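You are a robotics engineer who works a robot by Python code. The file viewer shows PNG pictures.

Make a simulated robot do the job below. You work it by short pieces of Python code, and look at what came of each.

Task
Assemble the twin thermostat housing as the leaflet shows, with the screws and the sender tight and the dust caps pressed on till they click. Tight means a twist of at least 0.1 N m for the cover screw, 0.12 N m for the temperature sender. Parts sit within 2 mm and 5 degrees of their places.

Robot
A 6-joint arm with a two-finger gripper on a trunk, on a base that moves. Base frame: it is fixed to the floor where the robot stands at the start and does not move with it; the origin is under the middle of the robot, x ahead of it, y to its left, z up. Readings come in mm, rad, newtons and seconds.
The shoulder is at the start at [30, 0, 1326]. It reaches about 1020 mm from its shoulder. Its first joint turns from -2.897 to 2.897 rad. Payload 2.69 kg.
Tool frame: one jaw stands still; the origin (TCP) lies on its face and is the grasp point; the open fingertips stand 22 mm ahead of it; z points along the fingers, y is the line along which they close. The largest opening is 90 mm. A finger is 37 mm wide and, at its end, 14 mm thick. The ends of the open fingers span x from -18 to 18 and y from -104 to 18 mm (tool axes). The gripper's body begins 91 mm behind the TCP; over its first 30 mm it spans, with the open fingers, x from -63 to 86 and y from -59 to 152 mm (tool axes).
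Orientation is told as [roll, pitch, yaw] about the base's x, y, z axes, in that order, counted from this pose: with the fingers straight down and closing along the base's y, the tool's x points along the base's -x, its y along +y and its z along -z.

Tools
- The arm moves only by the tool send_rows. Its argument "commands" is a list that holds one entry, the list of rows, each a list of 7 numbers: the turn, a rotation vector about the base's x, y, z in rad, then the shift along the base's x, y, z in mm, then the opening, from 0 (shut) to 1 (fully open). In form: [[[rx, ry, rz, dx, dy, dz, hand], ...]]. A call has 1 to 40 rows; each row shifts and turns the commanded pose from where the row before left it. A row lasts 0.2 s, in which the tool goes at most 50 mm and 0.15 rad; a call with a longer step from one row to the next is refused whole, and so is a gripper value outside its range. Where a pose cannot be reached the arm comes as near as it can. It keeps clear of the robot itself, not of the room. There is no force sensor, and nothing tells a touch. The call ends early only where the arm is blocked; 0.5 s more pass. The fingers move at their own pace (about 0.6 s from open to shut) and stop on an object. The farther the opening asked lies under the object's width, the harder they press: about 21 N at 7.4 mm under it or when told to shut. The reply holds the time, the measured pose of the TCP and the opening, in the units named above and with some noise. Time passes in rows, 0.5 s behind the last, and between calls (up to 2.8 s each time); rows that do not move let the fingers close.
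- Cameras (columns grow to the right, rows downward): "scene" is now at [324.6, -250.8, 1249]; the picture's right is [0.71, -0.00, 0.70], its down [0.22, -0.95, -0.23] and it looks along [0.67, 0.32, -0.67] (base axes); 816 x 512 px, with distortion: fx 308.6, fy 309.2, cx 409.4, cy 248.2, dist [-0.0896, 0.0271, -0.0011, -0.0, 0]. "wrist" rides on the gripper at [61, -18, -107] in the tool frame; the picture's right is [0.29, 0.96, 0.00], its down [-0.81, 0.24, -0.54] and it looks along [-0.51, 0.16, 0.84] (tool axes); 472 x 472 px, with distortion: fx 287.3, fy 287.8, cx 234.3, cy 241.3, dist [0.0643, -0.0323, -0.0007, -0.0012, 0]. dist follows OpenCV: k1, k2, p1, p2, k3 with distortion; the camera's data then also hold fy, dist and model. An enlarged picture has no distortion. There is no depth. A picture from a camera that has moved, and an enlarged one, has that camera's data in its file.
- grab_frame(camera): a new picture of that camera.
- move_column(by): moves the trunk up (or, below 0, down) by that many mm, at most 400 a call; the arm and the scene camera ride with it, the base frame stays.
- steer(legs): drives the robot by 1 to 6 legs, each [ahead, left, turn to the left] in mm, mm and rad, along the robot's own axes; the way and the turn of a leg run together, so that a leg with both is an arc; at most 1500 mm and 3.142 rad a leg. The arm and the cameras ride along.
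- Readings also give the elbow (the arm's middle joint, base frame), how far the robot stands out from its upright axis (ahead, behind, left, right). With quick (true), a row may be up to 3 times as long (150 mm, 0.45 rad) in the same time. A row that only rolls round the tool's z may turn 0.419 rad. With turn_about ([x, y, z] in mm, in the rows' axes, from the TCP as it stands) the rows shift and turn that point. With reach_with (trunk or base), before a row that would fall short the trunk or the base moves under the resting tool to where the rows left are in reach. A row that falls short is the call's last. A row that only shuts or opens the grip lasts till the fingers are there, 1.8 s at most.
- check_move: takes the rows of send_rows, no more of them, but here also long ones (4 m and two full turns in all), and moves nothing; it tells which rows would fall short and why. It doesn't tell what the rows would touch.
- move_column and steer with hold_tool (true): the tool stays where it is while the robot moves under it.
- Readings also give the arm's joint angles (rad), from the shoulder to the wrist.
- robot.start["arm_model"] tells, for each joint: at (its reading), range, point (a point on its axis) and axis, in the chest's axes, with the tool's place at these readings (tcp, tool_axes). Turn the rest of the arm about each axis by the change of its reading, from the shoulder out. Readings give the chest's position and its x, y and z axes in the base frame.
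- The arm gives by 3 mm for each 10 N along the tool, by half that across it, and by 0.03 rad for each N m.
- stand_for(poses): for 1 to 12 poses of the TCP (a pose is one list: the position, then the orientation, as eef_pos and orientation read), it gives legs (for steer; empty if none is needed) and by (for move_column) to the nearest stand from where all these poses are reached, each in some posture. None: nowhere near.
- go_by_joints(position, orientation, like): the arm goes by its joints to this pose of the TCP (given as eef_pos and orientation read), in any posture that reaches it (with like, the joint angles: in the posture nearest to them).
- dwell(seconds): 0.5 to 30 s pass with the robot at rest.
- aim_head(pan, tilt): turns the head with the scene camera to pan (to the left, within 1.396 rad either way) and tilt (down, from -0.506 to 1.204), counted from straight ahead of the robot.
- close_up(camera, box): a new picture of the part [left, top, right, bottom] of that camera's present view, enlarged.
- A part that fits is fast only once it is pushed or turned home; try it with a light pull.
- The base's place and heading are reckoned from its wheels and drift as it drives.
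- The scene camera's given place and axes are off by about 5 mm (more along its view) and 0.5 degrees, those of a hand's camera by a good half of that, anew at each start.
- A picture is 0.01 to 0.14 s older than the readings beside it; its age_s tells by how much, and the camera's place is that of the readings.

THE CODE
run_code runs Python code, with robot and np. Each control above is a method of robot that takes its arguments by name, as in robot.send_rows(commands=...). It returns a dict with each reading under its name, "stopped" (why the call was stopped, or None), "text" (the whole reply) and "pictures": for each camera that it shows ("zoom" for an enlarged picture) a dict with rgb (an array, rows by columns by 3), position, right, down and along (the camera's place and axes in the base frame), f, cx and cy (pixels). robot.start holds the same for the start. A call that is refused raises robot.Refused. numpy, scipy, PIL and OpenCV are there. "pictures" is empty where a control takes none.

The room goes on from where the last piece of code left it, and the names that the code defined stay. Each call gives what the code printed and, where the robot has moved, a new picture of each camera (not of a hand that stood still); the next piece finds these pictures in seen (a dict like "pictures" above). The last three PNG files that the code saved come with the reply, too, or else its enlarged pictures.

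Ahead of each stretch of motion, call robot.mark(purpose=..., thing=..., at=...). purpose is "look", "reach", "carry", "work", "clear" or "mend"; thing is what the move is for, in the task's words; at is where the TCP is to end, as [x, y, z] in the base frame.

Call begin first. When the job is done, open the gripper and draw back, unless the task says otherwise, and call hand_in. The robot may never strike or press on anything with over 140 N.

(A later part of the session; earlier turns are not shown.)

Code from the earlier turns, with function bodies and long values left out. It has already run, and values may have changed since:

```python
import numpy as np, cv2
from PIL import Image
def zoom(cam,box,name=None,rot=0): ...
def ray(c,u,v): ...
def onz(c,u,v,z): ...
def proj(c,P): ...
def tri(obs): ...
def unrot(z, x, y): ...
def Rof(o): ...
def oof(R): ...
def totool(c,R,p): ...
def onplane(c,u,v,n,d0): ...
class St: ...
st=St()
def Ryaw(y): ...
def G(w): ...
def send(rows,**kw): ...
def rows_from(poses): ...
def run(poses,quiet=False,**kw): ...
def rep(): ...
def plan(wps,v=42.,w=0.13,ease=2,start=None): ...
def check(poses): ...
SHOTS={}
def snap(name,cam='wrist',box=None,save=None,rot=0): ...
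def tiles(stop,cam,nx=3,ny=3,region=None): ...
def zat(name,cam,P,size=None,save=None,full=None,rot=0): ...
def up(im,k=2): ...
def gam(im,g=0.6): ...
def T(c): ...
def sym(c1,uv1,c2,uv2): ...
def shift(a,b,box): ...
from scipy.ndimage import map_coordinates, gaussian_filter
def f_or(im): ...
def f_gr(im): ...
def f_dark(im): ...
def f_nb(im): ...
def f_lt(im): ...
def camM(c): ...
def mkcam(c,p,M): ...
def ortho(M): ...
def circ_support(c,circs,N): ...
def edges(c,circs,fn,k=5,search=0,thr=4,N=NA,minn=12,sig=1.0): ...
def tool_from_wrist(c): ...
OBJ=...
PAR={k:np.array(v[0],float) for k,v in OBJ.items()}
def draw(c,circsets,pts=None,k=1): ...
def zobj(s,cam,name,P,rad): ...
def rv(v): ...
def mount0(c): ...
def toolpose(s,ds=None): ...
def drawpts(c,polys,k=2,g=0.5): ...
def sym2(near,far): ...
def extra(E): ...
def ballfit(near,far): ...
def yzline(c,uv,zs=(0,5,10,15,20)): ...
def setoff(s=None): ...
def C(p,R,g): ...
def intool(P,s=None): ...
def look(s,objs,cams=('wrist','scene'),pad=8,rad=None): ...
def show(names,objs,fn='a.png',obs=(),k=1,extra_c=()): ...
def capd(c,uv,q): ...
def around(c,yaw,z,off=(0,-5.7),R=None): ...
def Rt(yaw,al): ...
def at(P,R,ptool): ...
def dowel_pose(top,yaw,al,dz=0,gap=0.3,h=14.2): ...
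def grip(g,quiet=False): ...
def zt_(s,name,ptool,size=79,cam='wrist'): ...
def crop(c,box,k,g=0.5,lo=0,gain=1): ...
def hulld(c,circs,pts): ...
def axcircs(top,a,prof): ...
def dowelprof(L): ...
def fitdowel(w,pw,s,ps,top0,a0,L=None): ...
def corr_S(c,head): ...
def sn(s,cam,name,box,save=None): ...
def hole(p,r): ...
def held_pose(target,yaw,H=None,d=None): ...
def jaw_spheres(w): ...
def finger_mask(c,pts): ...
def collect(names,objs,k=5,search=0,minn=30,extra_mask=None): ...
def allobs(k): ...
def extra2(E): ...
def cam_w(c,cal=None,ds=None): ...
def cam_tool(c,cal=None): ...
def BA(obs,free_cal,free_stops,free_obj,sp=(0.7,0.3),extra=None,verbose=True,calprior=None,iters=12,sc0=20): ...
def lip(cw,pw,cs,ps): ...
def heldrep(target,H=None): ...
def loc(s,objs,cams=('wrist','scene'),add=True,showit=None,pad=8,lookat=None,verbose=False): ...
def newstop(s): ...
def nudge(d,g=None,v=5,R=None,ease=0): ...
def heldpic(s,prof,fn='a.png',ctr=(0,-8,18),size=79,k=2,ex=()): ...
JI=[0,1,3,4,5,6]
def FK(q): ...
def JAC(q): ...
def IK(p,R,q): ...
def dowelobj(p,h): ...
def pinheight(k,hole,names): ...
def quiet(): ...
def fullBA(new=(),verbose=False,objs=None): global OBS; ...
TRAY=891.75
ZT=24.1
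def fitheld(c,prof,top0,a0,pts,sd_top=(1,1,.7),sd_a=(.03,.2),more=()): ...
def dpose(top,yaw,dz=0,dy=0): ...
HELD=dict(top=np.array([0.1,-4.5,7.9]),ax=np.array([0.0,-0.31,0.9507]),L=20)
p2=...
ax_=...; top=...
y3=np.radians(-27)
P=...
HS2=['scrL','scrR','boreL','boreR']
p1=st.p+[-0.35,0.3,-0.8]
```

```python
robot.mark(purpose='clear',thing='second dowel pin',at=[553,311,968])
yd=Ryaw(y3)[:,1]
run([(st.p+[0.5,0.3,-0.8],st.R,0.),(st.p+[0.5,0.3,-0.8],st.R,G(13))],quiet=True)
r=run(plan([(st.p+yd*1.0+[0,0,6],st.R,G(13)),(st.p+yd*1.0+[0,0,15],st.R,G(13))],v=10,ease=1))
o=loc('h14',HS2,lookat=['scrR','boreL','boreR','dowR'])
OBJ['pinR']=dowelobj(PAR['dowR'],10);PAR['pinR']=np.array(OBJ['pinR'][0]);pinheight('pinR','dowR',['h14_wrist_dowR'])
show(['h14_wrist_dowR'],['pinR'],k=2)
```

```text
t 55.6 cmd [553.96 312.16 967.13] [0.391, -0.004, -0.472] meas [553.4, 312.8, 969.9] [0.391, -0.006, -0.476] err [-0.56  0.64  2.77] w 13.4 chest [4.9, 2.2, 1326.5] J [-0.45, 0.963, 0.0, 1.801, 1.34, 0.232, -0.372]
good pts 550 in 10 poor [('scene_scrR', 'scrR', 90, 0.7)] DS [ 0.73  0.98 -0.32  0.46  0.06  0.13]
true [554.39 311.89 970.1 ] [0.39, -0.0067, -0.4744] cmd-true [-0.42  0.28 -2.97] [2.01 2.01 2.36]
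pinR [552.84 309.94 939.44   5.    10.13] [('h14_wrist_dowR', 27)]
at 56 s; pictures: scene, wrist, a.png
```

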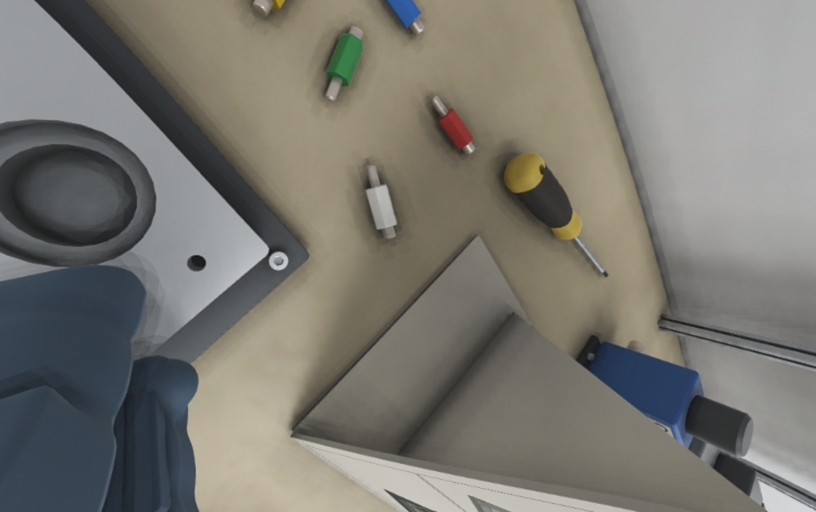

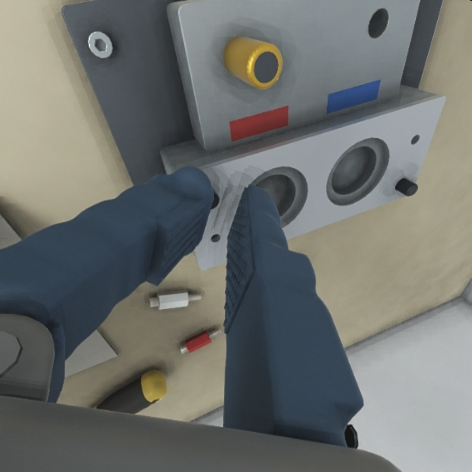

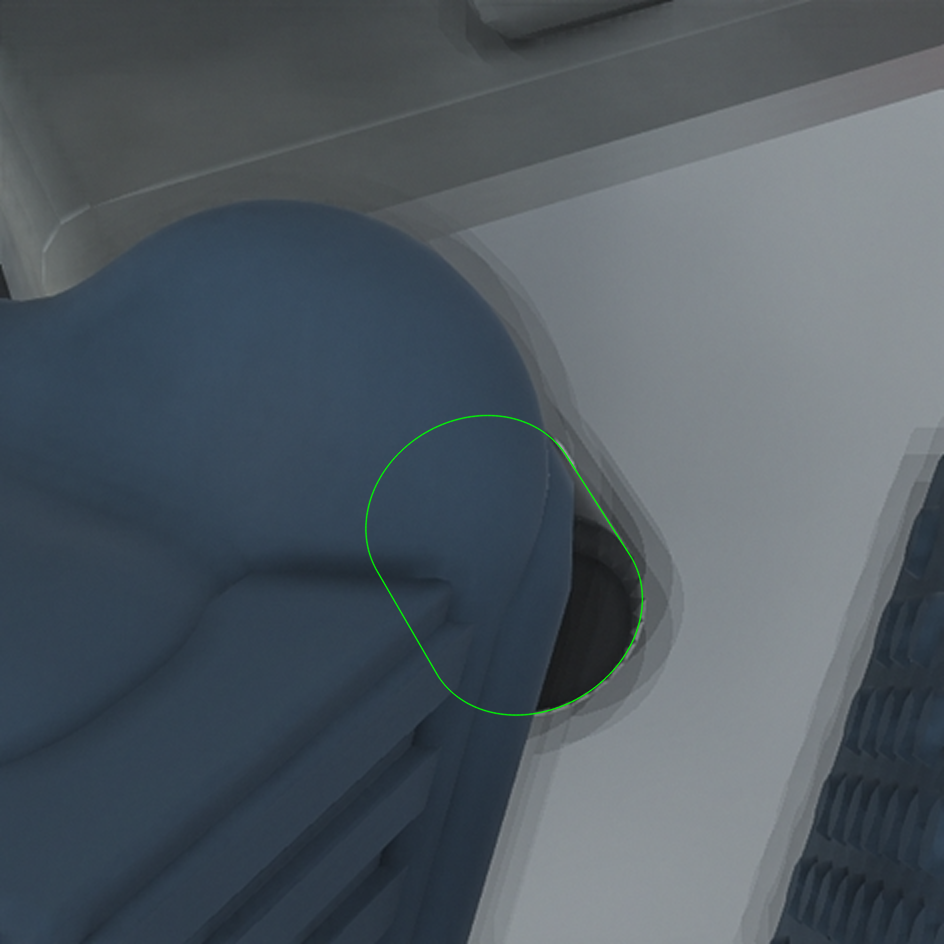

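```python
for k in 'LR':
    b=PAR['bore'+k];OBJ['ledge'+k]=hole([b[0],b[1],b[2]-4],17.);PAR['ledge'+k]=np.array(OBJ['ledge'+k][0])
NH=[n for n in SHOTS if n[0]=='h' and 'held' not in n and 'dist' not in SHOTS[n]]
o=collect(NH,['ledgeL','ledgeR'],k=14,minn=30);rs=BA(o,[],[],['ledgeL','ledgeR'],verbose=False)
o=collect(NH,['ledgeL','ledgeR'],k=4,minn=30);rs=BA(o,[],[],['ledgeL','ledgeR'],sc0=3,iters=5)
print(PAR['boreL'],PAR['boreR'],np.median([x[3] for x in rs]))
o=collect([n for n in NH if 'send' in n or 'step' in n or 'boltL' in n],['send'],k=5,search=0.03,minn=60);print(BA(o,[],[],['send']))
o=collect([n for n in NH if 'nip' in n or 'step' in n],['nip'],k=5,search=0.02,minn=60);print(BA(o,[],[],['nip']))
show(['h12_wrist_send','h12_wrist_nip','h12_wrist_boreL'],['send','nip','ledgeL','boreL'])
```

```text
o ledgeL [577.07 413.12 925.27  17.34] +- [0.03 0.03 0.05 0.02]
o ledgeR [575.7  351.33 925.31  17.34] +- [0.02 0.03 0.03 0.01]
[577.06 413.14 929.27  23.98] [575.68 351.32 929.28  23.98] 0.23856782792708486
o send [499.96 425.35 911.66   6.29] +- [0.34 1.34 1.38 0.06]
[('h1_wrist_step', 'send', 90, 0.30857010092094583), ('h1_wrist_boltL', 'send', 90, 0.2664456008884031), ('h12_wrist_send', 'send', 90, 0.23232621284567045)]
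o nip [497.76 344.05 943.28   5.43] +- [0.02 0.04 0.09 0.02]
[('h1_scene_nip', 'nip', 90, 0.5565917196248478), ('h1_wrist_step', 'nip', 90, 0.23121606504585657), ('h11_wrist_nip', 'nip', 90, 1.0069834250327503), ('h12_wrist_nip', 'nip', 90, 0.42500216746132935)]
at 56 s; pictures: a.png
```

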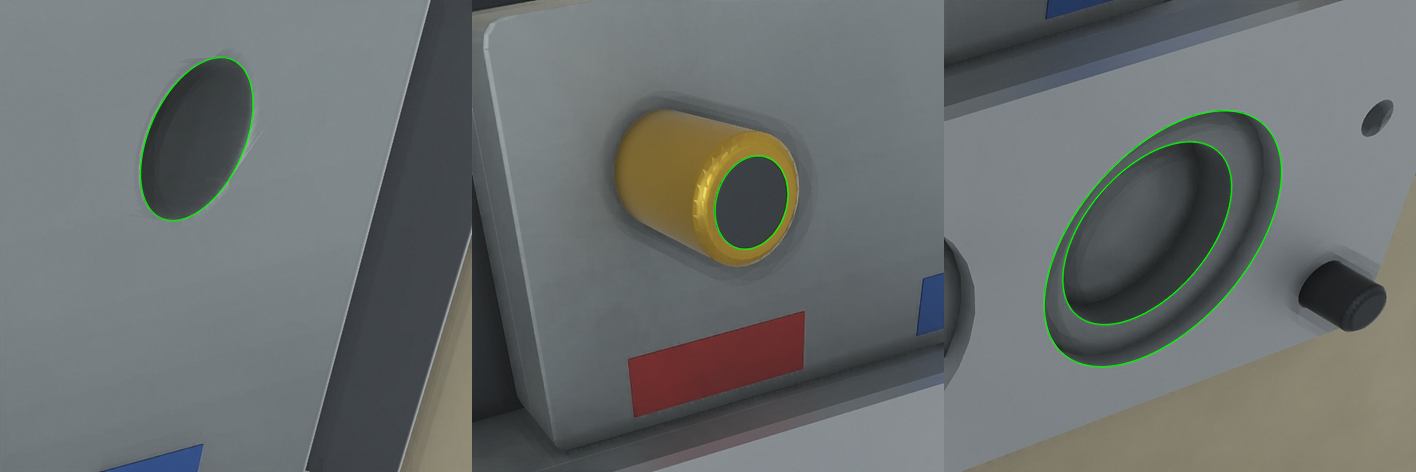

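```python
Rn=toolpose('h14')[1];topR=PAR['pinR'][:3].copy()
robot.mark(purpose='work',thing='second dowel pin',at=at(topR,Rn,[0,0.5,ZT])[0].tolist())
st.dp=np.array([0,0.4,-2.3])
P=plan([C(*at(topR+[0,0,4],Rn,[0,0.5,ZT]),G(13))],v=8,ease=0)
P+=plan([C(*at(topR+[0,0,-6],Rn,[0,0.5,ZT]),G(13))],v=3.4,ease=0,start=P[-1])
r=run(P)
y60=np.radians(60);a6=np.radians(6)
def ringpose(c,yaw,dz=0,gap=1.2,htip=2.0,base=None):
    yd=Ryaw(yaw)[:,1];base=TRAY if base is None else base
    tip=np.array([c[0],c[1],base+htip+dz])+yd*(23.8+gap+(6.8-htip)*np.tan(a6))
    return at(tip,Rt(yaw,a6),[0,0,ZT])
st.dp=np.array([0.5,0,-1.8]);st.dR=np.eye(3)
ph,Rh=ringpose(PAR['ringA'],y60,22)
robot.mark(purpose='reach',thing='first seal ring',at=ringpose(PAR['ringA'],y60)[0].tolist())
P=plan([(st.p+[-3,-5,40],st.R,G(13)),((515,230,1020),Rt(np.radians(-15),np.radians(18)),G(25)),((475,0,1025),Rt(np.radians(15),np.radians(11)),G(45)),((455,-260,1000),Rt(np.radians(52),a6),G(55)),C(ph+[0,2,25],Rh,G(55)),C(ph,Rh,G(55))],v=46,ease=2.5)
print(len(P),check(P))
r=run(P)
TRB=['ringA','ringB','hole1','red']
o=loc('t4',TRB,showit=['wrist_ringA','wrist_hole1'])
print(intool(PAR['ringA'][:3]),toolpose('t4')[0]-ph)
```

```text
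t 56.9 cmd [548.31 301.84 953.24] [0.391, -0.004, -0.472] meas [545.5, 301.8, 960.5] [0.394, -0.006, -0.473] err [-2.81 -0.04  7.26] w 13.4 chest [2.1, 0.8, 1325.9] J [-0.436, 0.974, 0.0, 1.829, 1.504, 0.234, -0.555]
19 every row is in reach
t 61.8 cmd [ 454.87 -323.25  937.92] [0.105, 0.0, 1.047] meas [453.9, -323.6, 937.9] [0.106, -0.005, 1.049] err [-0.97 -0.35 -0.02] w 54.3 chest [3.7, -2.5, 1326.2] J [0.648, 1.023, 0.0, 1.703, -0.016, 0.518, -1.682]
good pts 746 in 9 poor [('wrist_hole1', 'hole1', 90, 0.7), ('scene_ringA', 'ringA', 41, 0.7)] DS [ 1.2  -1.7  -0.4  -0.07  0.06 -0.46]
true [ 454.28 -323.91  938.32] [0.1074, -0.0075, 1.0492] cmd-true [ 0.59  0.66 -0.4 ] [-7.8   1.44 -1.96]
[ -0.27 -26.86  37.11] [-0.09 -0.66 -1.4 ]
at 62 s; pictures: scene, wrist, a.png
```

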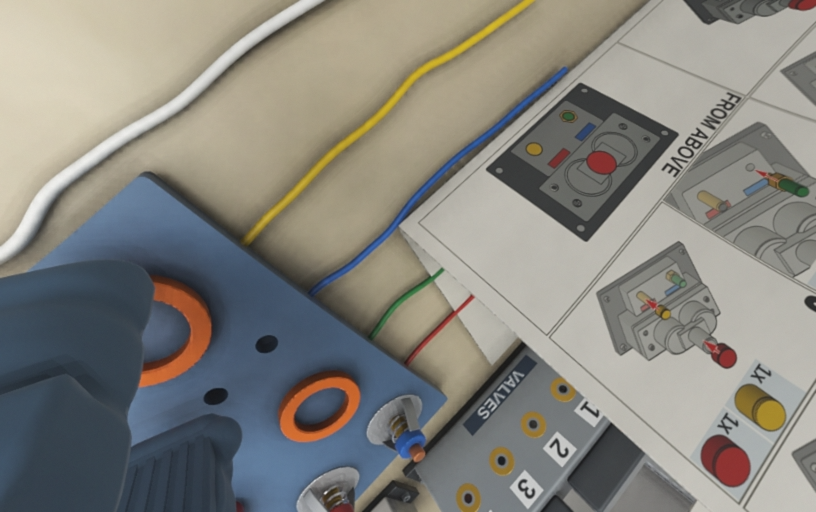

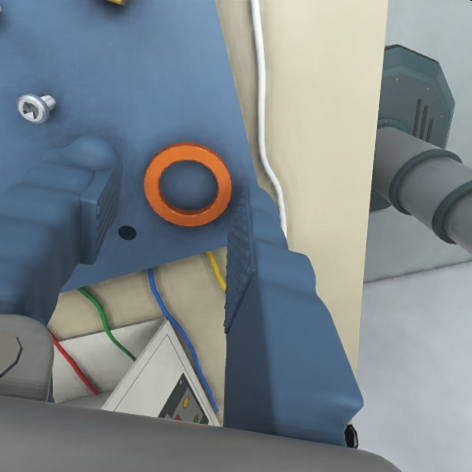

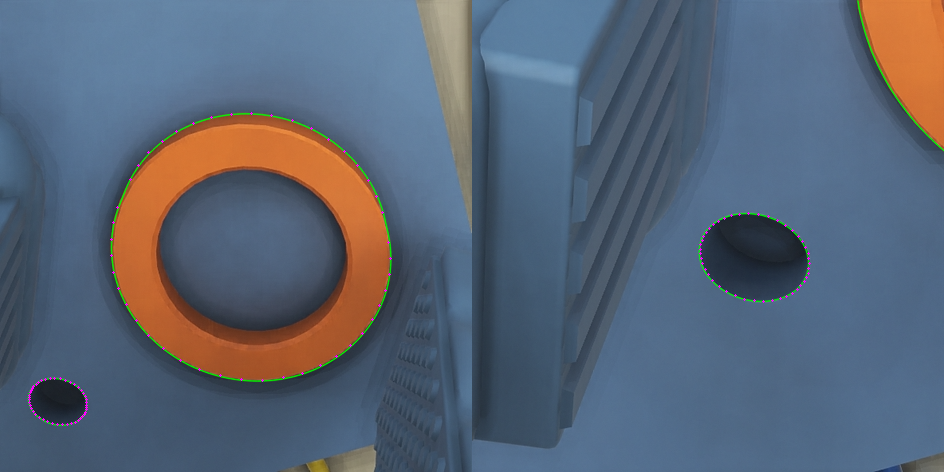

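```python
sn('t4','wrist','scr',[0,70,79,149]);sn('t4','scene','leafabove',[470,70,700,250]);sn('t4','scene','tb',[340,385,476,470])
st.dp=np.array([0.6,0.4,-0.9]);st.dR=rv(np.array([-4,1,-1])/1000)
P=plan([C(*ringpose(PAR['ringA'],y60,0,1.0),G(55))],v=10,ease=1)
P+=[(P[-1][0],P[-1][1],G(50)),(P[-1][0],P[-1][1],G(38)),(P[-1][0],P[-1][1],G(38))]
r=run(P)
TRC=['ringB','hole1','red']
OBJ['hole2']=hole([*PAR['d2'][:2],TRAY],5.36);PAR['hole2']=np.array(OBJ['hole2'][0])
o=loc('t5',TRC,lookat=['ringA','ringB','hole1'])
p,R=toolpose('t5');print('tip h',(p+R@[0,0,ZT])[2]-TRAY)
o=collect(['t5_wrist_ringA','t5_scene_ringA'],['ringA'],k=5,search=0.02,minn=15)
keep=PAR['ringA'].copy();BA(o,[],[],['ringA'],extra=lambda E:(E['o']['ringA']-keep)[3:]*30)
show(['t5_wrist_ringA'],['ringA'],obs=o,k=2)
```

```text
t 64.0 cmd [ 455.14 -322.95  916.82] [0.104, 0.004, 1.046] meas [455.4, -321.1, 921.9] [0.09, 0.004, 1.039] err [0.26 1.85 5.08] w 37.9 chest [3.7, -1.4, 1325.9] J [0.642, 1.056, 0.0, 1.695, -0.028, 0.478, -1.658]
good pts 449 in 5 poor [] DS [ 0.61  0.17  0.22  0.01 -0.01 -0.24]
true [ 455.61 -322.41  922.19] [0.0904, 0.0025, 1.0406] cmd-true [-0.47 -0.54 -5.37] [ 5.38 12.11  5.55]
tip h 6.439762831663302
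o ringA [ 474.21 -334.83  898.2    23.65    6.05] +- [0.12 0.1  0.22 0.03 0.03]
at 64 s; pictures: scene, wrist, a.png
```

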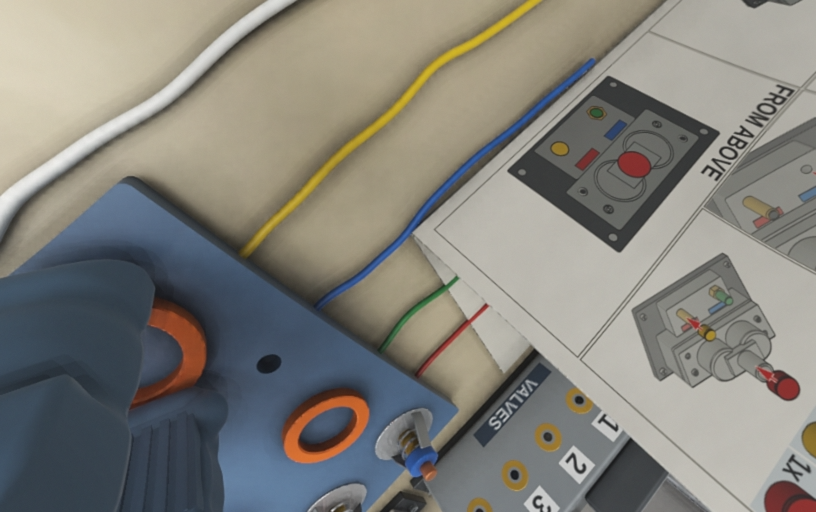

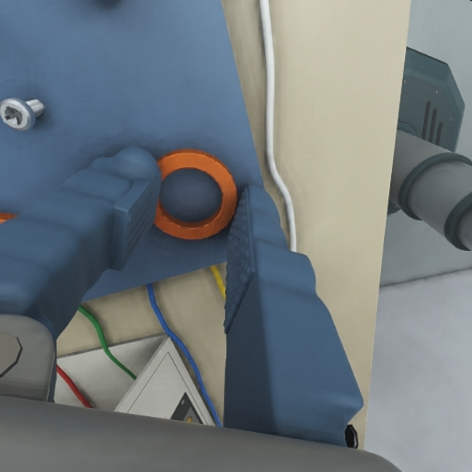

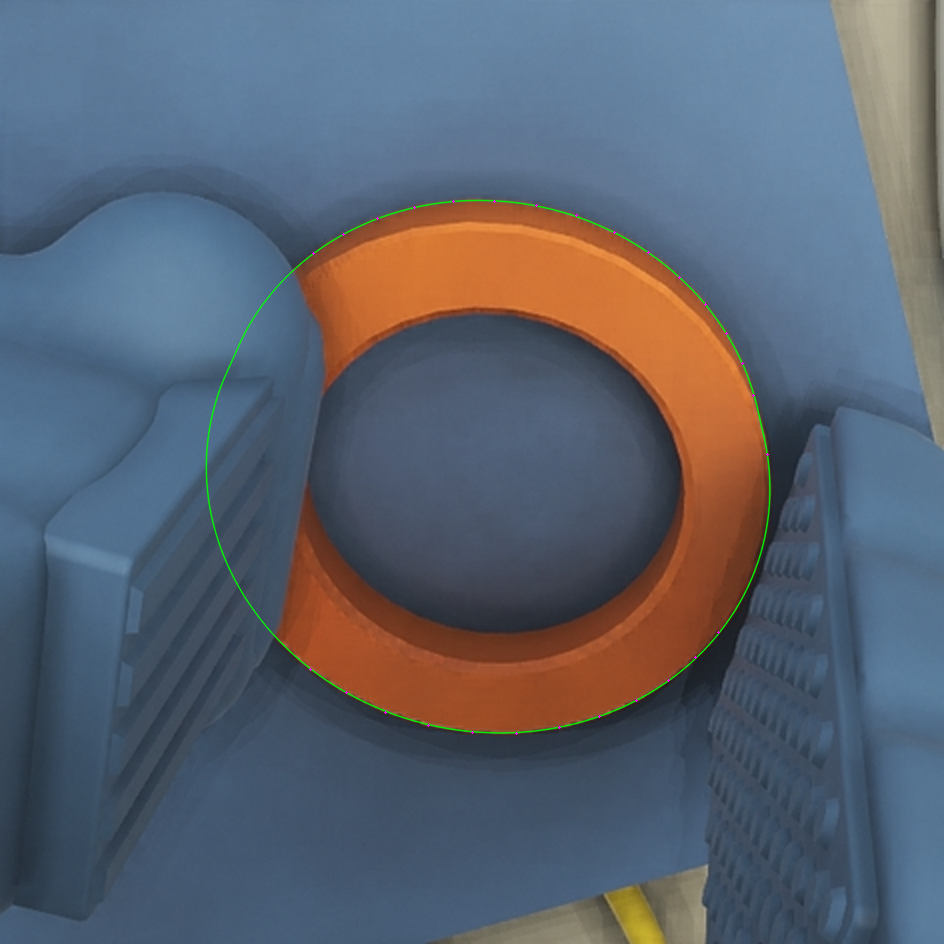

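```python
PAR['ringA']=keep
robot.mark(purpose='mend',thing='first seal ring',at=ringpose(PAR['ringA'],y60)[0].tolist())
a6=np.radians(6.5)
st.dp=np.array([0.3,0.0,-1.5]);st.dR=rv(np.array([-3,1,0])/1000)
up_=C(*ringpose(PAR['ringA'],y60,9,0.8,1.2),G(38))
P=[(st.p+[0,0,4],st.R,G(38)),up_,(up_[0],up_[1],G(53))]
P+=plan([C(*ringpose(PAR['ringA'],y60,0,0.8,1.0),G(53))],v=5,ease=0,start=P[-1])
r=run(P)
o=loc('t6',TRC,lookat=['ringA','ringB','hole1'])
def hts(s,w,base):
    p,R=toolpose(s);H=np.array([-48.2,-81.6]);ang=np.arcsin((48.2-(w+1.2))/97.8)-np.radians(10.25);c,s_=np.cos(ang),np.sin(ang)
    def J(y,z): v=np.array([y,z])-H;q=H+[c*v[0]+s_*v[1],-s_*v[0]+c*v[1]];return p+R@[0,q[0],q[1]]
    print('heights: tip %.2f lip %.2f capsule bottom %.2f'%((p+R@[0,0,ZT])[2]-base,J(-30.9,14.7)[2]-base,J(-41,9.2)[2]-base-10))
hts('t6',48,TRAY);print(intool(PAR['ringA'][:3]))
show(['t6_wrist_ringA'],['ringA'],k=1)
```

```text
t 65.6 cmd [ 455.06 -323.47  915.2 ] [0.113, 0.003, 1.047] meas [454.7, -322.4, 916.5] [0.116, 0.001, 1.043] err [-0.36  1.07  1.3 ] w 52.0 chest [2.9, -3.5, 1326.7] J [0.644, 1.072, 0.0, 1.67, -0.028, 0.51, -1.66]
good pts 564 in 7 poor [('wrist_hole1', 'hole1', 58, 0.8)] DS [ 0.04 -0.05 -0.25  0.01 -0.01 -0.27]
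true [ 455.5  -323.75  917.32] [0.1137, 0.0009, 1.0425] cmd-true [-0.44  0.28 -2.12] [-2.35  0.37  4.67]
heights: tip 1.62 lip 3.84 capsule bottom 0.09
[  0.01 -23.74  16.18]
at 66 s; pictures: scene, wrist, a.png
```

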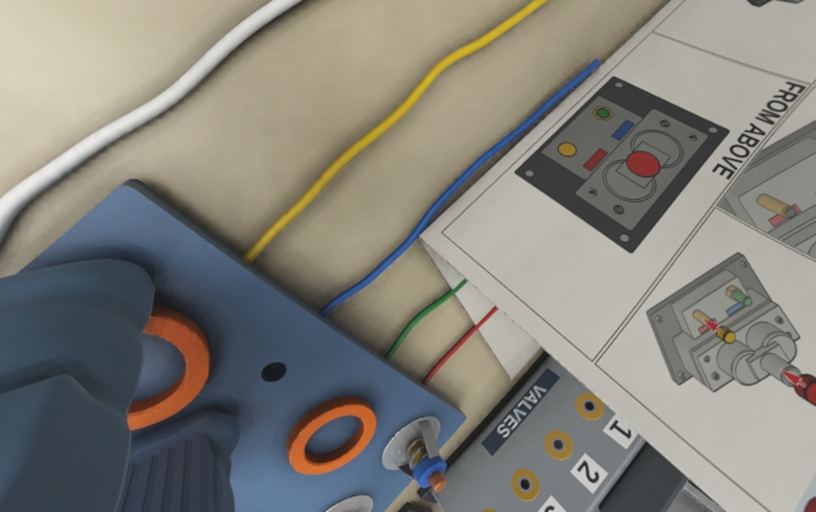

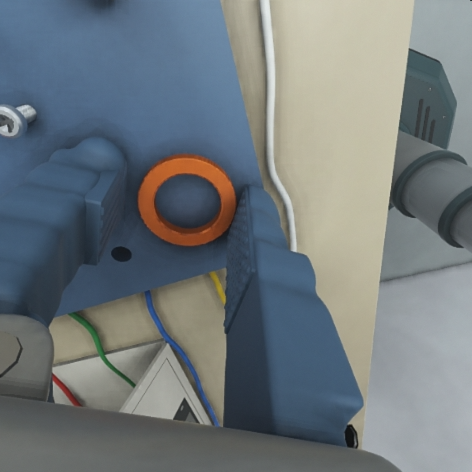

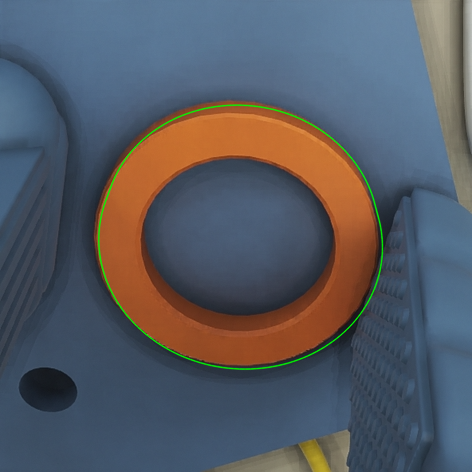

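```python
r=run([(st.p.copy(),st.R,G(47)),(st.p.copy(),st.R,G(42))])
o=loc('t7',TRC,lookat=['ringA','ringB','hole1']);hts('t7',r['width'],TRAY)
o=collect(['t7_wrist_ringA','t7_scene_ringA'],['ringA'],k=5,search=0.02,minn=15)
BA(o,[],[],['ringA'],extra=lambda E:(E['o']['ringA']-keep)[3:]*30)
show(['t7_wrist_ringA'],['ringA'],obs=o,k=2);print(intool(PAR['ringA'][:3]))
```

```text
t 66.6 cmd [ 455.06 -323.47  915.2 ] [0.113, 0.003, 1.047] meas [455.0, -324.0, 920.3] [0.101, -0.001, 1.042] err [-0.06 -0.53  5.1 ] w 43.6 chest [3.5, -1.6, 1326.2] J [0.646, 1.065, 0.0, 1.679, -0.024, 0.497, -1.667]
good pts 523 in 8 poor [] DS [ 1.7  -0.67 -0.23 -0.01 -0.07 -0.34]
true [ 455.95 -324.27  920.61] [0.1018, -0.0013, 1.0445] cmd-true [-0.89  0.8  -5.42] [ 1.72 11.76  2.68]
heights: tip 4.89 lip 8.20 capsule bottom 4.12
o ringA [ 474.98 -335.72  899.81   23.65    6.05] +- [0.15 0.13 0.33 0.03 0.03]
[  0.36 -24.21  18.44]
at 67 s; pictures: scene, wrist, a.png
```

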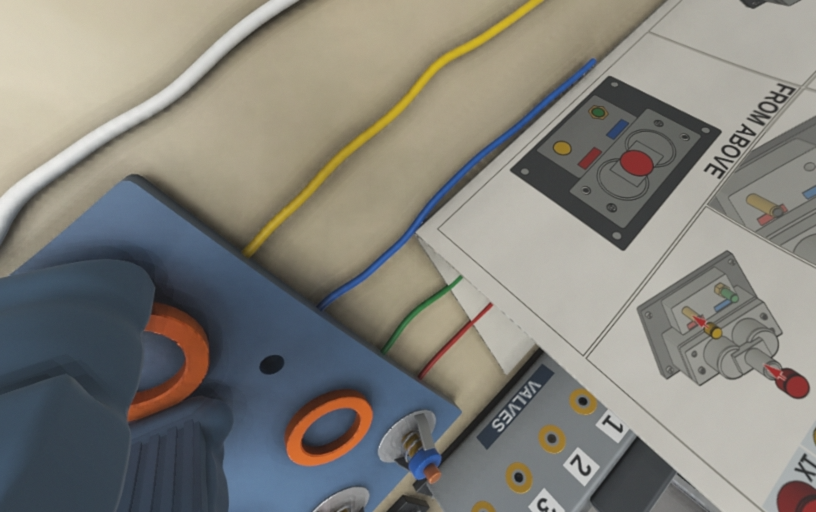

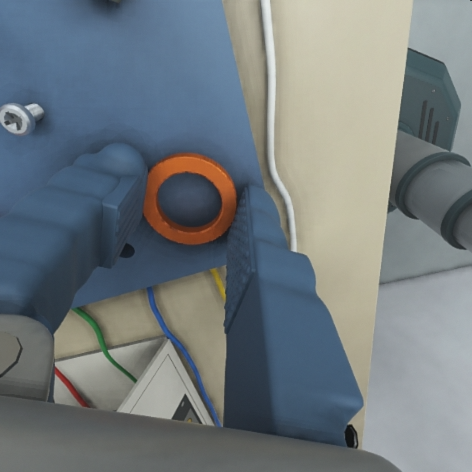

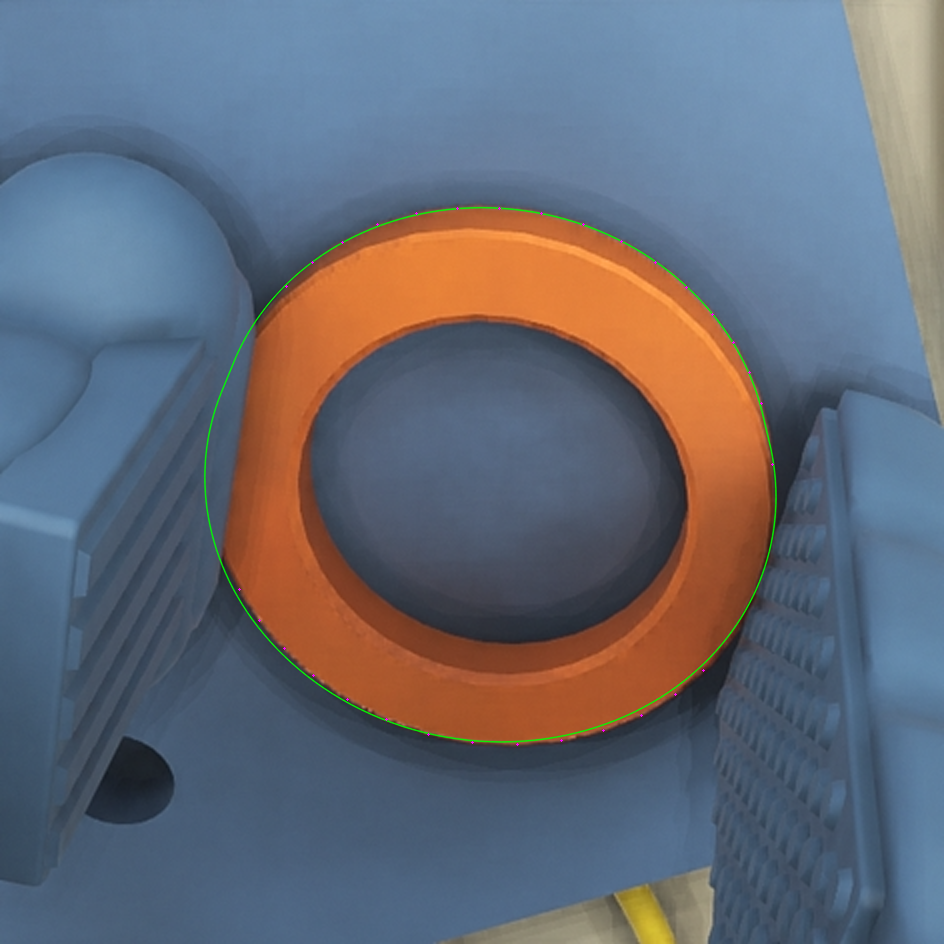

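```python
def axobj(p0,prof,fn,sd=None):
    # params x,y,z(top),tx,ty (slopes*50)
    def f(q):
        a=np.array([q[3]/50,q[4]/50,-1.]);a/=np.linalg.norm(a);e1=np.cross([0,1.,0],a);e1/=np.linalg.norm(e1);e2=np.cross(a,e1)
        return [(*(q[:3]+a*d),r,(e1,e2)) for d,r in prof]
    return ([*p0,0.,0.],f,fn,np.array(sd if sd is not None else [15,15,15,10,10.]))
OBJ['rA']=axobj(PAR['ringA'][:3],[(0,23.65),(6.05,23.65)],f_or);PAR['rA']=np.array(OBJ['rA'][0])
o=collect(['t7_wrist_ringA','t7_scene_ringA'],['rA'],k=6,minn=15);print(BA(o,[],[],['rA']))
# side view of the resting ring B from the scene camera, greatly enlarged
c=zobj('t7','scene','rBz',PAR['ringB'][:3],24);cw=cam_w(c);b=PAR['ringB']
im=draw(cw,[[(b[0],b[1],TRAY,23.65)],[(b[0],b[1],TRAY+7,22.9)]],k=2)
Image.fromarray(im[150:900,300:1350]).save('a.png')
c=zt_('t7','mv',[0,-48,15],140,'scene');Image.fromarray(gam(c['rgb'],0.55)).save('b.png')
```

```text
o rA [ 475.13 -335.74  899.65   -2.95    1.97] +- [0.17 0.11 0.34 1.   1.  ]
[('t7_wrist_ringA', 'rA', 61, 0.15289137423519605), ('t7_scene_ringA', 'rA', 33, 0.15734669014656788)]
at 67 s; pictures: a.png, b.png
```

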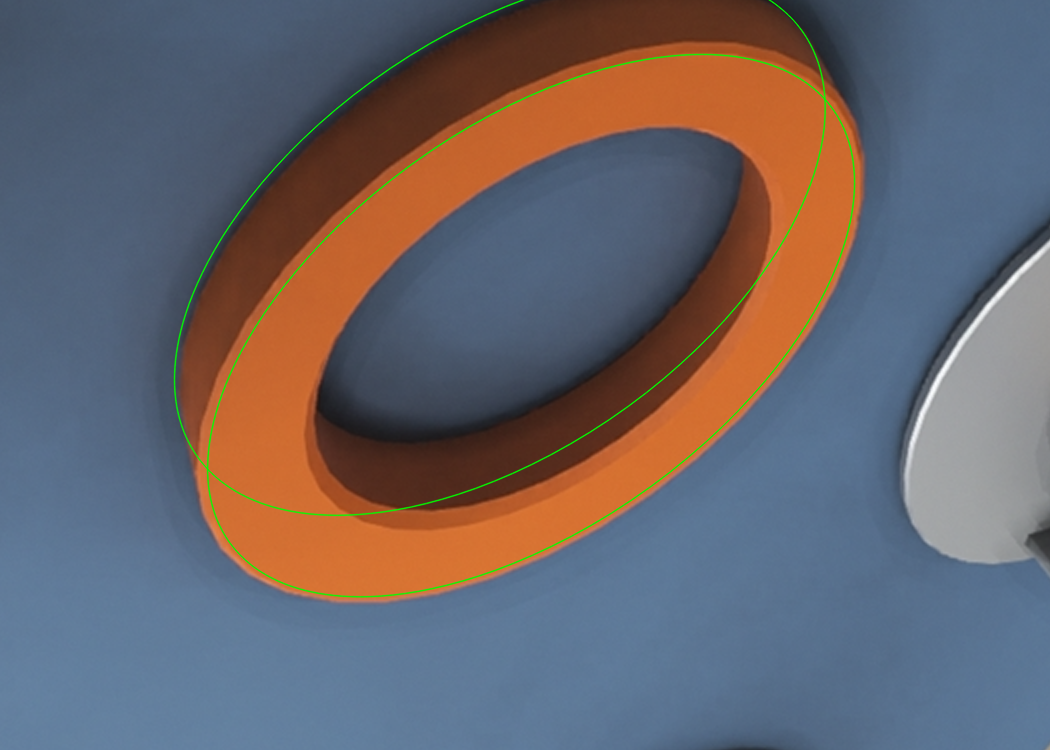

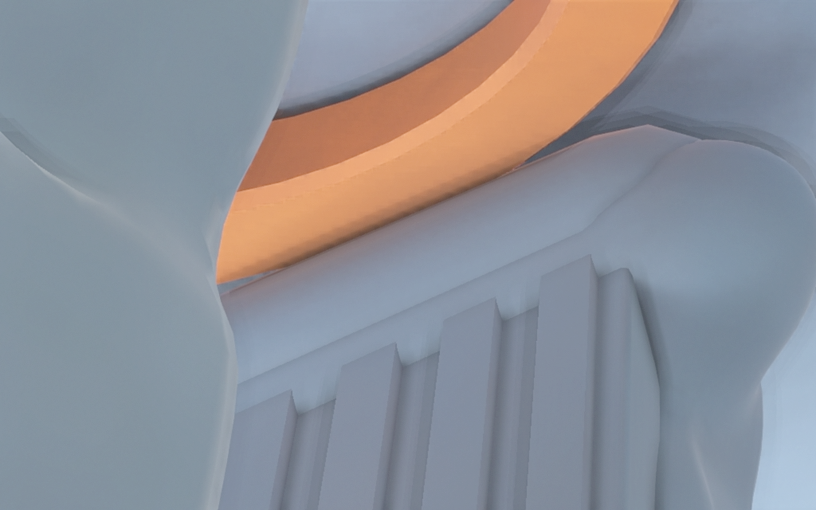

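```python
c=cam_w(SHOTS['t6_wrist']);s=cam_w(SHOTS['t4_scene']);w4=cam_w(SHOTS['t4_wrist'])
print('front edge',[onz(c,*uv,TRAY)[:2] for uv in[(223,2),(240,75),(259,160)]],[onz(w4,*uv,TRAY)[:2] for uv in[(217,2),(257,180)]])
print('corner',onz(s,146,176,TRAY),'left edge',onz(s,312,292,TRAY),'far corner',onz(s,445,397,TRAY))
print('white hose',[onz(c,*uv,882)[:2] for uv in[(266,10),(271,120),(273,175),(290,210)]])
def f_tray(im): im=im.astype(float);return (im[...,2]-im[...,0])*2
z=sn('t7','wrist','edge',[200,40,320,160]);cw=cam_w(z);F=gaussian_filter(f_tray(z['rgb']),1.5)
E_=[]
for v in(40,160,280,400):
    g=np.gradient(F[v]);u=np.argmin(g[:330]);E_.append(onz(cw,u,v,TRAY)[:2])
print(np.array(E_))
Image.fromarray(z['rgb']).save('a.png')
```

```text
front edge [array([ 438.63, -405.45]), array([ 437.44, -382.46]), array([ 435.93, -346.36])] [array([ 438.85, -407.27]), array([ 435.94, -327.36])]
corner [ 435.96 -287.76  891.75] left edge [ 516.37 -280.53  891.75] far corner [ 677.71 -278.01  891.75]
white hose [array([ 421.79, -400.08]), array([ 425.82, -360.05]), array([ 428.86, -332.67]), array([ 422.26, -308.82])]
[[ 439.   -391.97]
 [ 438.5  -380.75]
 [ 437.83 -368.22]
 [ 437.19 -354.18]]
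at 67 s; pictures: a.png
```

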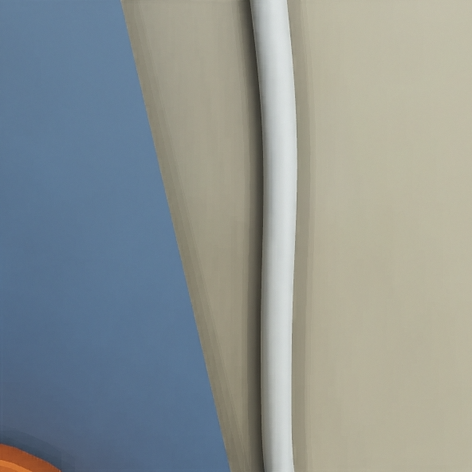

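```python
yF=np.radians(-87.2);a11=np.radians(11.2)
def rpose(c,yaw,al,htip,gap,base=None):
    yd=Ryaw(yaw)[:,1];base=TRAY if base is None else base
    tip=np.array([c[0],c[1],base+htip])+yd*(23.7+gap+max(0,6.25-htip)*np.tan(al))
    return at(tip,Rt(yaw,al),[0,0,ZT])
cA=np.array([475.0,-335.6])
st.dp=np.array([0,0.3,-1.8]);st.dR=np.eye(3)
robot.mark(purpose='mend',thing='first seal ring',at=rpose(cA,yF,a11,2.5,2)[0].tolist())
run([(st.p.copy(),st.R,G(54))],quiet=True)
wp=[C(*rpose(cA,y60,a6,12,2),G(54))]+[C(*rpose(cA,np.radians(y),np.radians(a),h,2.5),G(w)) for y,a,h,w in[(35,7,18,54),(5,8,19,54),(-25,9,19,54),(-55,10,18,60),(-80,11,15,66)]]+[C(*rpose(cA,yF,a11,10,2.5),G(66))]
P=plan(wp,w=0.145,v=15,ease=1.5);print(len(P),check(P))
r=run(P)
o=loc('t8',['ringB','hole1','hole2','red'],lookat=['ringA','ringB','hole1','hole2','red'])
PAR['ringA']=keep.copy();PAR['ringA'][:2]=cA
o=collect(['t8_wrist_ringA','t8_scene_ringA'],['ringA'],k=5,search=0.02,minn=15)
BA(o,[],[],['ringA'],extra=lambda E:(E['o']['ringA']-keep)[2:]*30)
show(['t8_wrist_ringA'],['ringA'],obs=o,k=1)
```

```text
20 every row is in reach
t 71.5 cmd [ 496.49 -334.25  923.59] [0.195, 0.0, -1.522] meas [495.5, -333.5, 924.7] [0.192, -0.001, -1.526] err [-0.99  0.75  1.11] w 65.6 chest [4.5, -2.8, 1325.3] J [0.674, 1.033, 0.0, 1.759, 0.567, 0.234, 0.305]
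good pts 360 in 4 poor [('wrist_ringB', 'hole1', 17, 2.5), ('wrist_hole1', 'hole1', 72, 2.4), ('scene_red', 'red', 53, 0.8)] DS [ 1.35 -0.16  0.5   0.   -0.08 -0.09]
true [ 496.72 -335.95  926.25] [0.1922, -0.0019, -1.524] cmd-true [-0.22  1.7  -2.66] [ 2.02 -3.15  2.06]
o ringA [ 477.95 -331.89  898.55   23.65    6.05] +- [0.59 0.36 0.03 0.03 0.03]
at 71 s; pictures: scene, wrist, a.png
```

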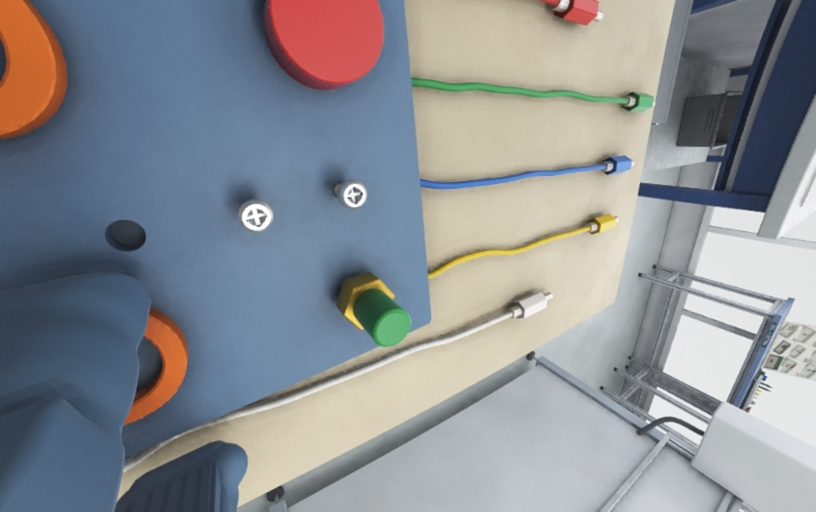

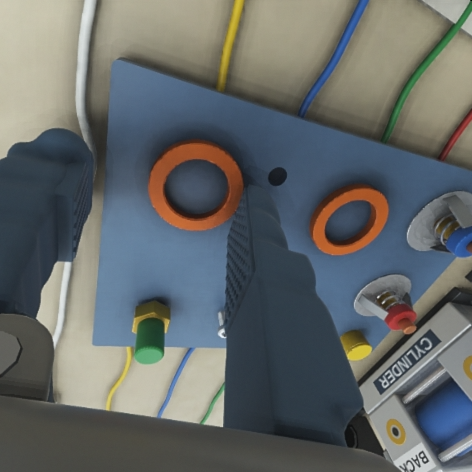

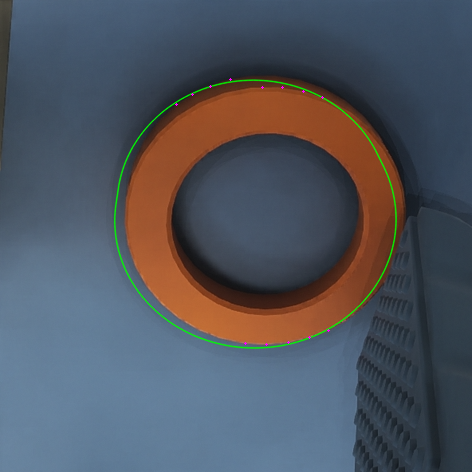

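```python
def refit(k,names,free=(0,1),search=0.05,sd=0.03):
    k0=PAR[k].copy();m=np.ones(len(k0));m[list(free)]=0
    for kk,se in((5,search),(6,0),(3.5,0)):
        o=collect(names,[k],k=kk,search=se,minn=15)
        rs=BA(o,[],[],[k],extra=lambda E:(E['o'][k]-k0)*m/sd,verbose=False,sc0=30 if se else 3,iters=9 if se else 4)
    print(k,PAR[k],[(x[0],x[2],round(x[3],1)) for x in rs]);return o
o=refit('ringA',['t8_wrist_ringA','t8_scene_ringA'])
sn('t8','scene','scr',[230,160,390,260]);sn('t8','scene','snd',[295,262,445,356]);sn('t8','wrist','snd',[110,290,190,370]);sn('t8','wrist','tr',[345,262,428,345]);sn('t8','wrist','tb',[392,180,472,260])
show(['t8_wrist_ringA','t8_wrist_hole1'],['ringA','hole1'],obs=o,k=1)
```

```text
ringA [ 479.4  -330.73  898.55   23.64    6.05] [('t8_wrist_ringA', 75, 0.2), ('t8_scene_ringA', 33, 0.3)]
at 71 s; pictures: a.png
```

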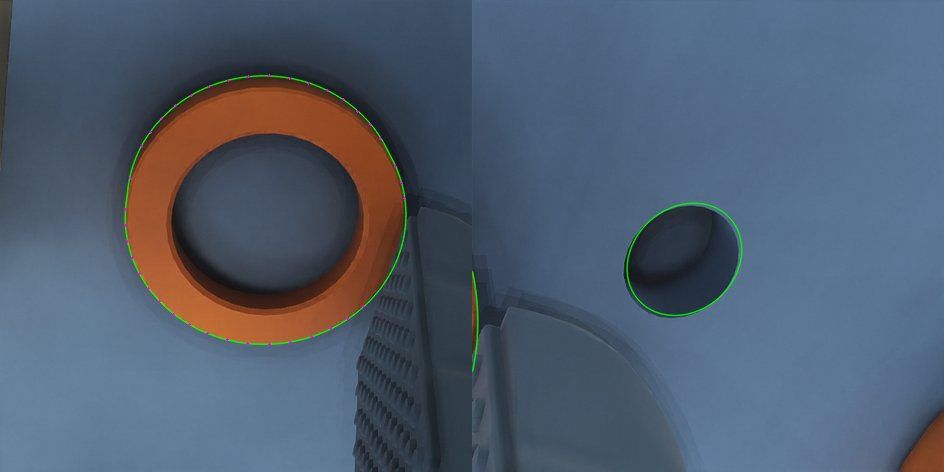

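```python
cA=PAR['ringA'][:2].copy();cE=np.array([457.0,cA[1]-1.1])
st.dp=np.array([-0.2,1.4,-2.2]);st.dR=rv(np.array([1,-2,2])/1000)
robot.mark(purpose='work',thing='first seal ring',at=rpose(cE,yF,a11,2.5,0)[0].tolist())
P=plan([C(*rpose(cA,yF,a11,9.5,2.5),G(72)),C(*rpose(cA,yF,a11,2.5,2.0),G(72))],v=7,ease=0)
P+=plan([C(*rpose(cE,yF,a11,2.5,0),G(55))],v=7,ease=1,start=P[-1])
r=run(P)
TRD=['ringB','hole1','hole2']
PAR['ringA'][:2]=cE
o=loc('t9',TRD,lookat=['ringA','ringB','hole1','hole2'])
o=refit('ringA',['t9_wrist_ringA','t9_scene_ringA'])
def roller(w): y=-(w+8.2);return np.array([0,y,-81.6+np.sqrt(94**2-(y+48.2)**2)])
def hts(s,w,base):
    p,R=toolpose(s);t=p+R@[0,0,ZT];c=p+R@roller(w);print('tip',t[:2],'h %.2f'%(t[2]-base),'roller centre',c[:2],'h %.2f'%(c[2]-base))
hts('t9',47,TRAY);print(intool(PAR['ringA'][:3]))
show(['t9_wrist_ringA'],['ringA'],obs=o,k=1)
```

```text
t 73.6 cmd [ 476.54 -329.47  915.69] [0.198, 0.001, -1.52] meas [475.4, -329.0, 917.9] [0.197, 0.001, -1.524] err [-1.14  0.47  2.21] w 54.7 chest [4.6, -2.7, 1325.4] J [0.693, 1.035, 0.0, 1.813, 0.745, 0.195, 0.105]
good pts 247 in 3 poor [('wrist_ringB', 'hole1', 40, 1.8), ('wrist_hole1', 'hole1', 90, 2.6), ('wrist_hole2', 'hole2', 18, 1.1)] DS [ 1.07 -0.42  0.83  0.04 -0.1   0.08]
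true [ 477.63 -331.08  917.75] [0.1973, 0.0003, -1.5231] cmd-true [-1.09  1.61 -2.06] [ 0.58 -0.24  3.17]
ringA [ 456.83 -332.35  898.54   23.64    6.05] [('t9_wrist_ringA', 79, 0.2), ('t9_scene_ringA', 40, 0.5)]
tip [ 482.35 -330.85] h 2.36 roller centre [ 425.94 -333.54] h 3.27
[ -0.28 -24.19  14.75]
at 74 s; pictures: scene, wrist, a.png
```

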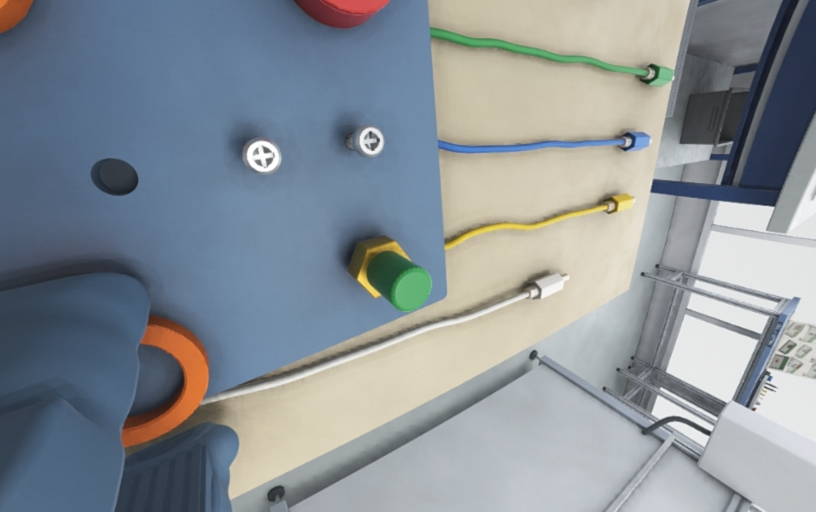

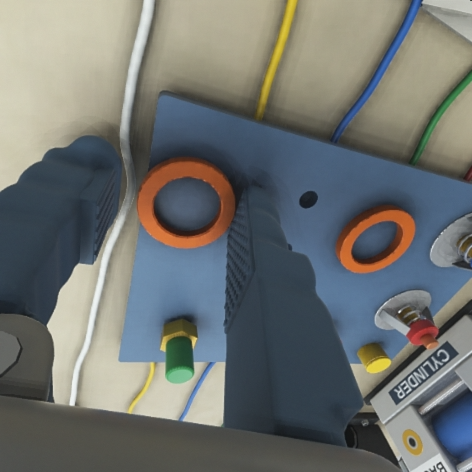

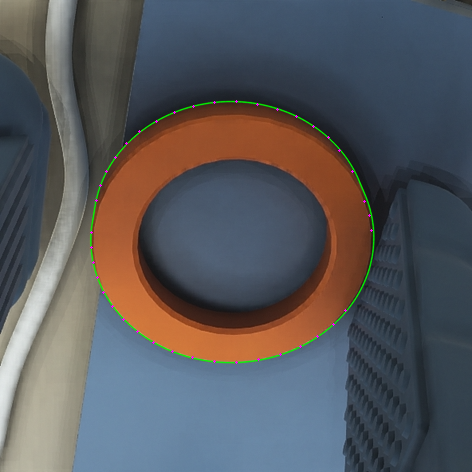

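```python
robot.mark(purpose='reach',thing='first seal ring',at=st.mp.tolist())
r=run([(st.p.copy(),st.R,G(49)),(st.p.copy(),st.R,G(42))])
o=loc('t10',TRD,lookat=['ringA','ringB','hole1','hole2']);hts('t10',r['width'],TRAY)
OBJ['rA']=axobj(PAR['ringA'][:3],[(0,23.65),(6.05,23.65)],f_or);PAR['rA']=np.array(OBJ['rA'][0])
o=refit('rA',['t10_wrist_ringA','t10_scene_ringA'],free=range(5),search=0.02);print(intool(PAR['rA'][:3]));quiet()
```

```text
t 74.7 cmd [ 476.54 -329.47  915.69] [0.198, 0.001, -1.52] meas [475.4, -329.3, 917.8] [0.202, 0.004, -1.525] err [-1.14  0.17  2.11] w 46.0 chest [4.6, -2.8, 1325.3] J [0.696, 1.035, 0.0, 1.813, 0.77, 0.199, 0.079]
good pts 246 in 3 poor [('wrist_ringB', 'hole1', 38, 2.1), ('wrist_hole1', 'hole1', 59, 2.3), ('wrist_hole2', 'hole2', 19, 1.6)] DS [ 1.78 -0.71  0.12  0.04 -0.06  0.1 ]
true [ 477.5  -331.42  917.71] [0.2002, 0.0013, -1.5219] cmd-true [-0.96  1.95 -2.02] [-0.49  2.64  1.99]
tip [ 482.29 -331.15] h 2.34 roller centre [ 426.87 -333.87] h 3.21
rA [ 457.02 -332.62  899.28    0.5     0.2 ] [('t10_wrist_ringA', 64, 0.2), ('t10_scene_ringA', 29, 0.3)]
[ -0.22 -23.77  13.97]
at 75 s; pictures: scene, wrist
```

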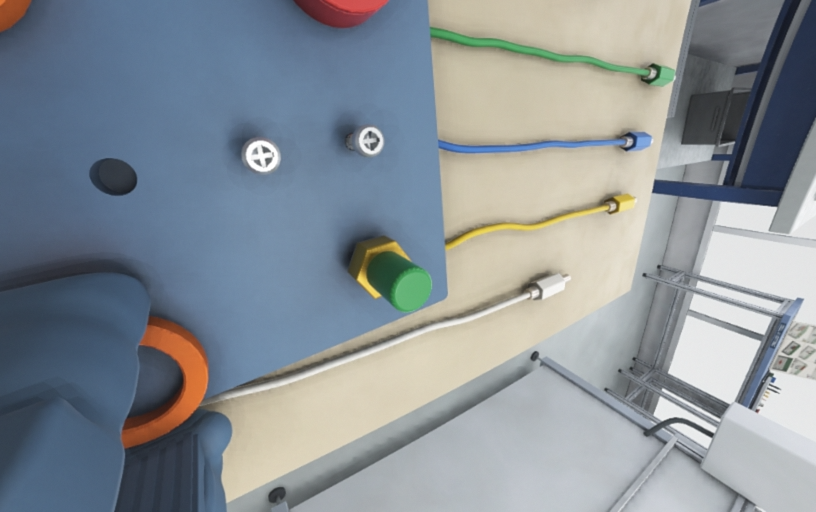

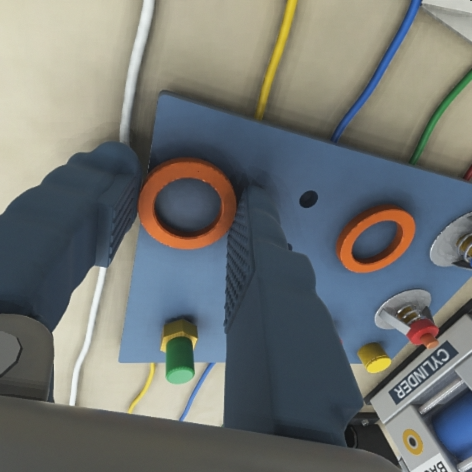

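```python
robot.mark(purpose='carry',thing='first seal ring',at=[597,414,955])
r=run(plan([(st.p+[2,3,22],st.R,st.g)],v=12,ease=1))
o=loc('t11',TRD,lookat=['ringB','hole1','hole2'])
def heldfit(s,k,ctr_tool,rad,free=range(5),search=0.02):
    p,R=toolpose(s);PAR[k][:3]=p+R@np.array(ctr_tool)
    N=[]
    for cam in('wrist','scene'):
        if zobj(s,cam,'H'+k,PAR[k][:3],rad) is not None: N.append(f'{s}_{cam}_H{k}')
    o=refit(k,N,free=free,search=search);q=PAR[k];a=np.array([q[3]/50,q[4]/50,-1]);a/=np.linalg.norm(a)
    H=dict(top=(q[:3]-p)@R,ax=a@R);print('in tool',H['top'],np.round(H['ax'],3).tolist());return H,o,N
H,o,N=heldfit('t11','rA',[-0.2,-23.8,14.2],32);show(N,['rA'],obs=o)
```

```text
t 75.8 cmd [ 478.54 -326.47  937.69] [0.198, 0.001, -1.52] meas [477.6, -326.2, 938.6] [0.202, 0.004, -1.525] err [-0.94  0.27  0.91] w 46.0 chest [4.6, -2.6, 1325.3] J [0.688, 0.984, 0.0, 1.836, 0.681, 0.216, 0.178]
good pts 269 in 3 poor [('wrist_ringB', 'hole1', 30, 2.0), ('wrist_hole1', 'hole1', 90, 2.4), ('wrist_hole2', 'hole1', 23, 2.3), ('scene_hole1', 'hole1', 50, 2.3)] DS [-0.34  0.63  0.23  0.03 -0.07  0.03]
true [ 480.83 -328.21  940.09] [0.1996, 0.0029, -1.522] cmd-true [-2.29  1.74 -2.4 ] [-2.05  1.94  2.11]
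rA [ 460.36 -329.37  921.65    0.48    0.19] [('t11_wrist_HrA', 64, 0.2), ('t11_scene_HrA', 29, 0.2)]
in tool [ -0.22 -23.75  14.  ] [0.001, -0.189, 0.982]
at 76 s; pictures: scene, wrist, a.png
```

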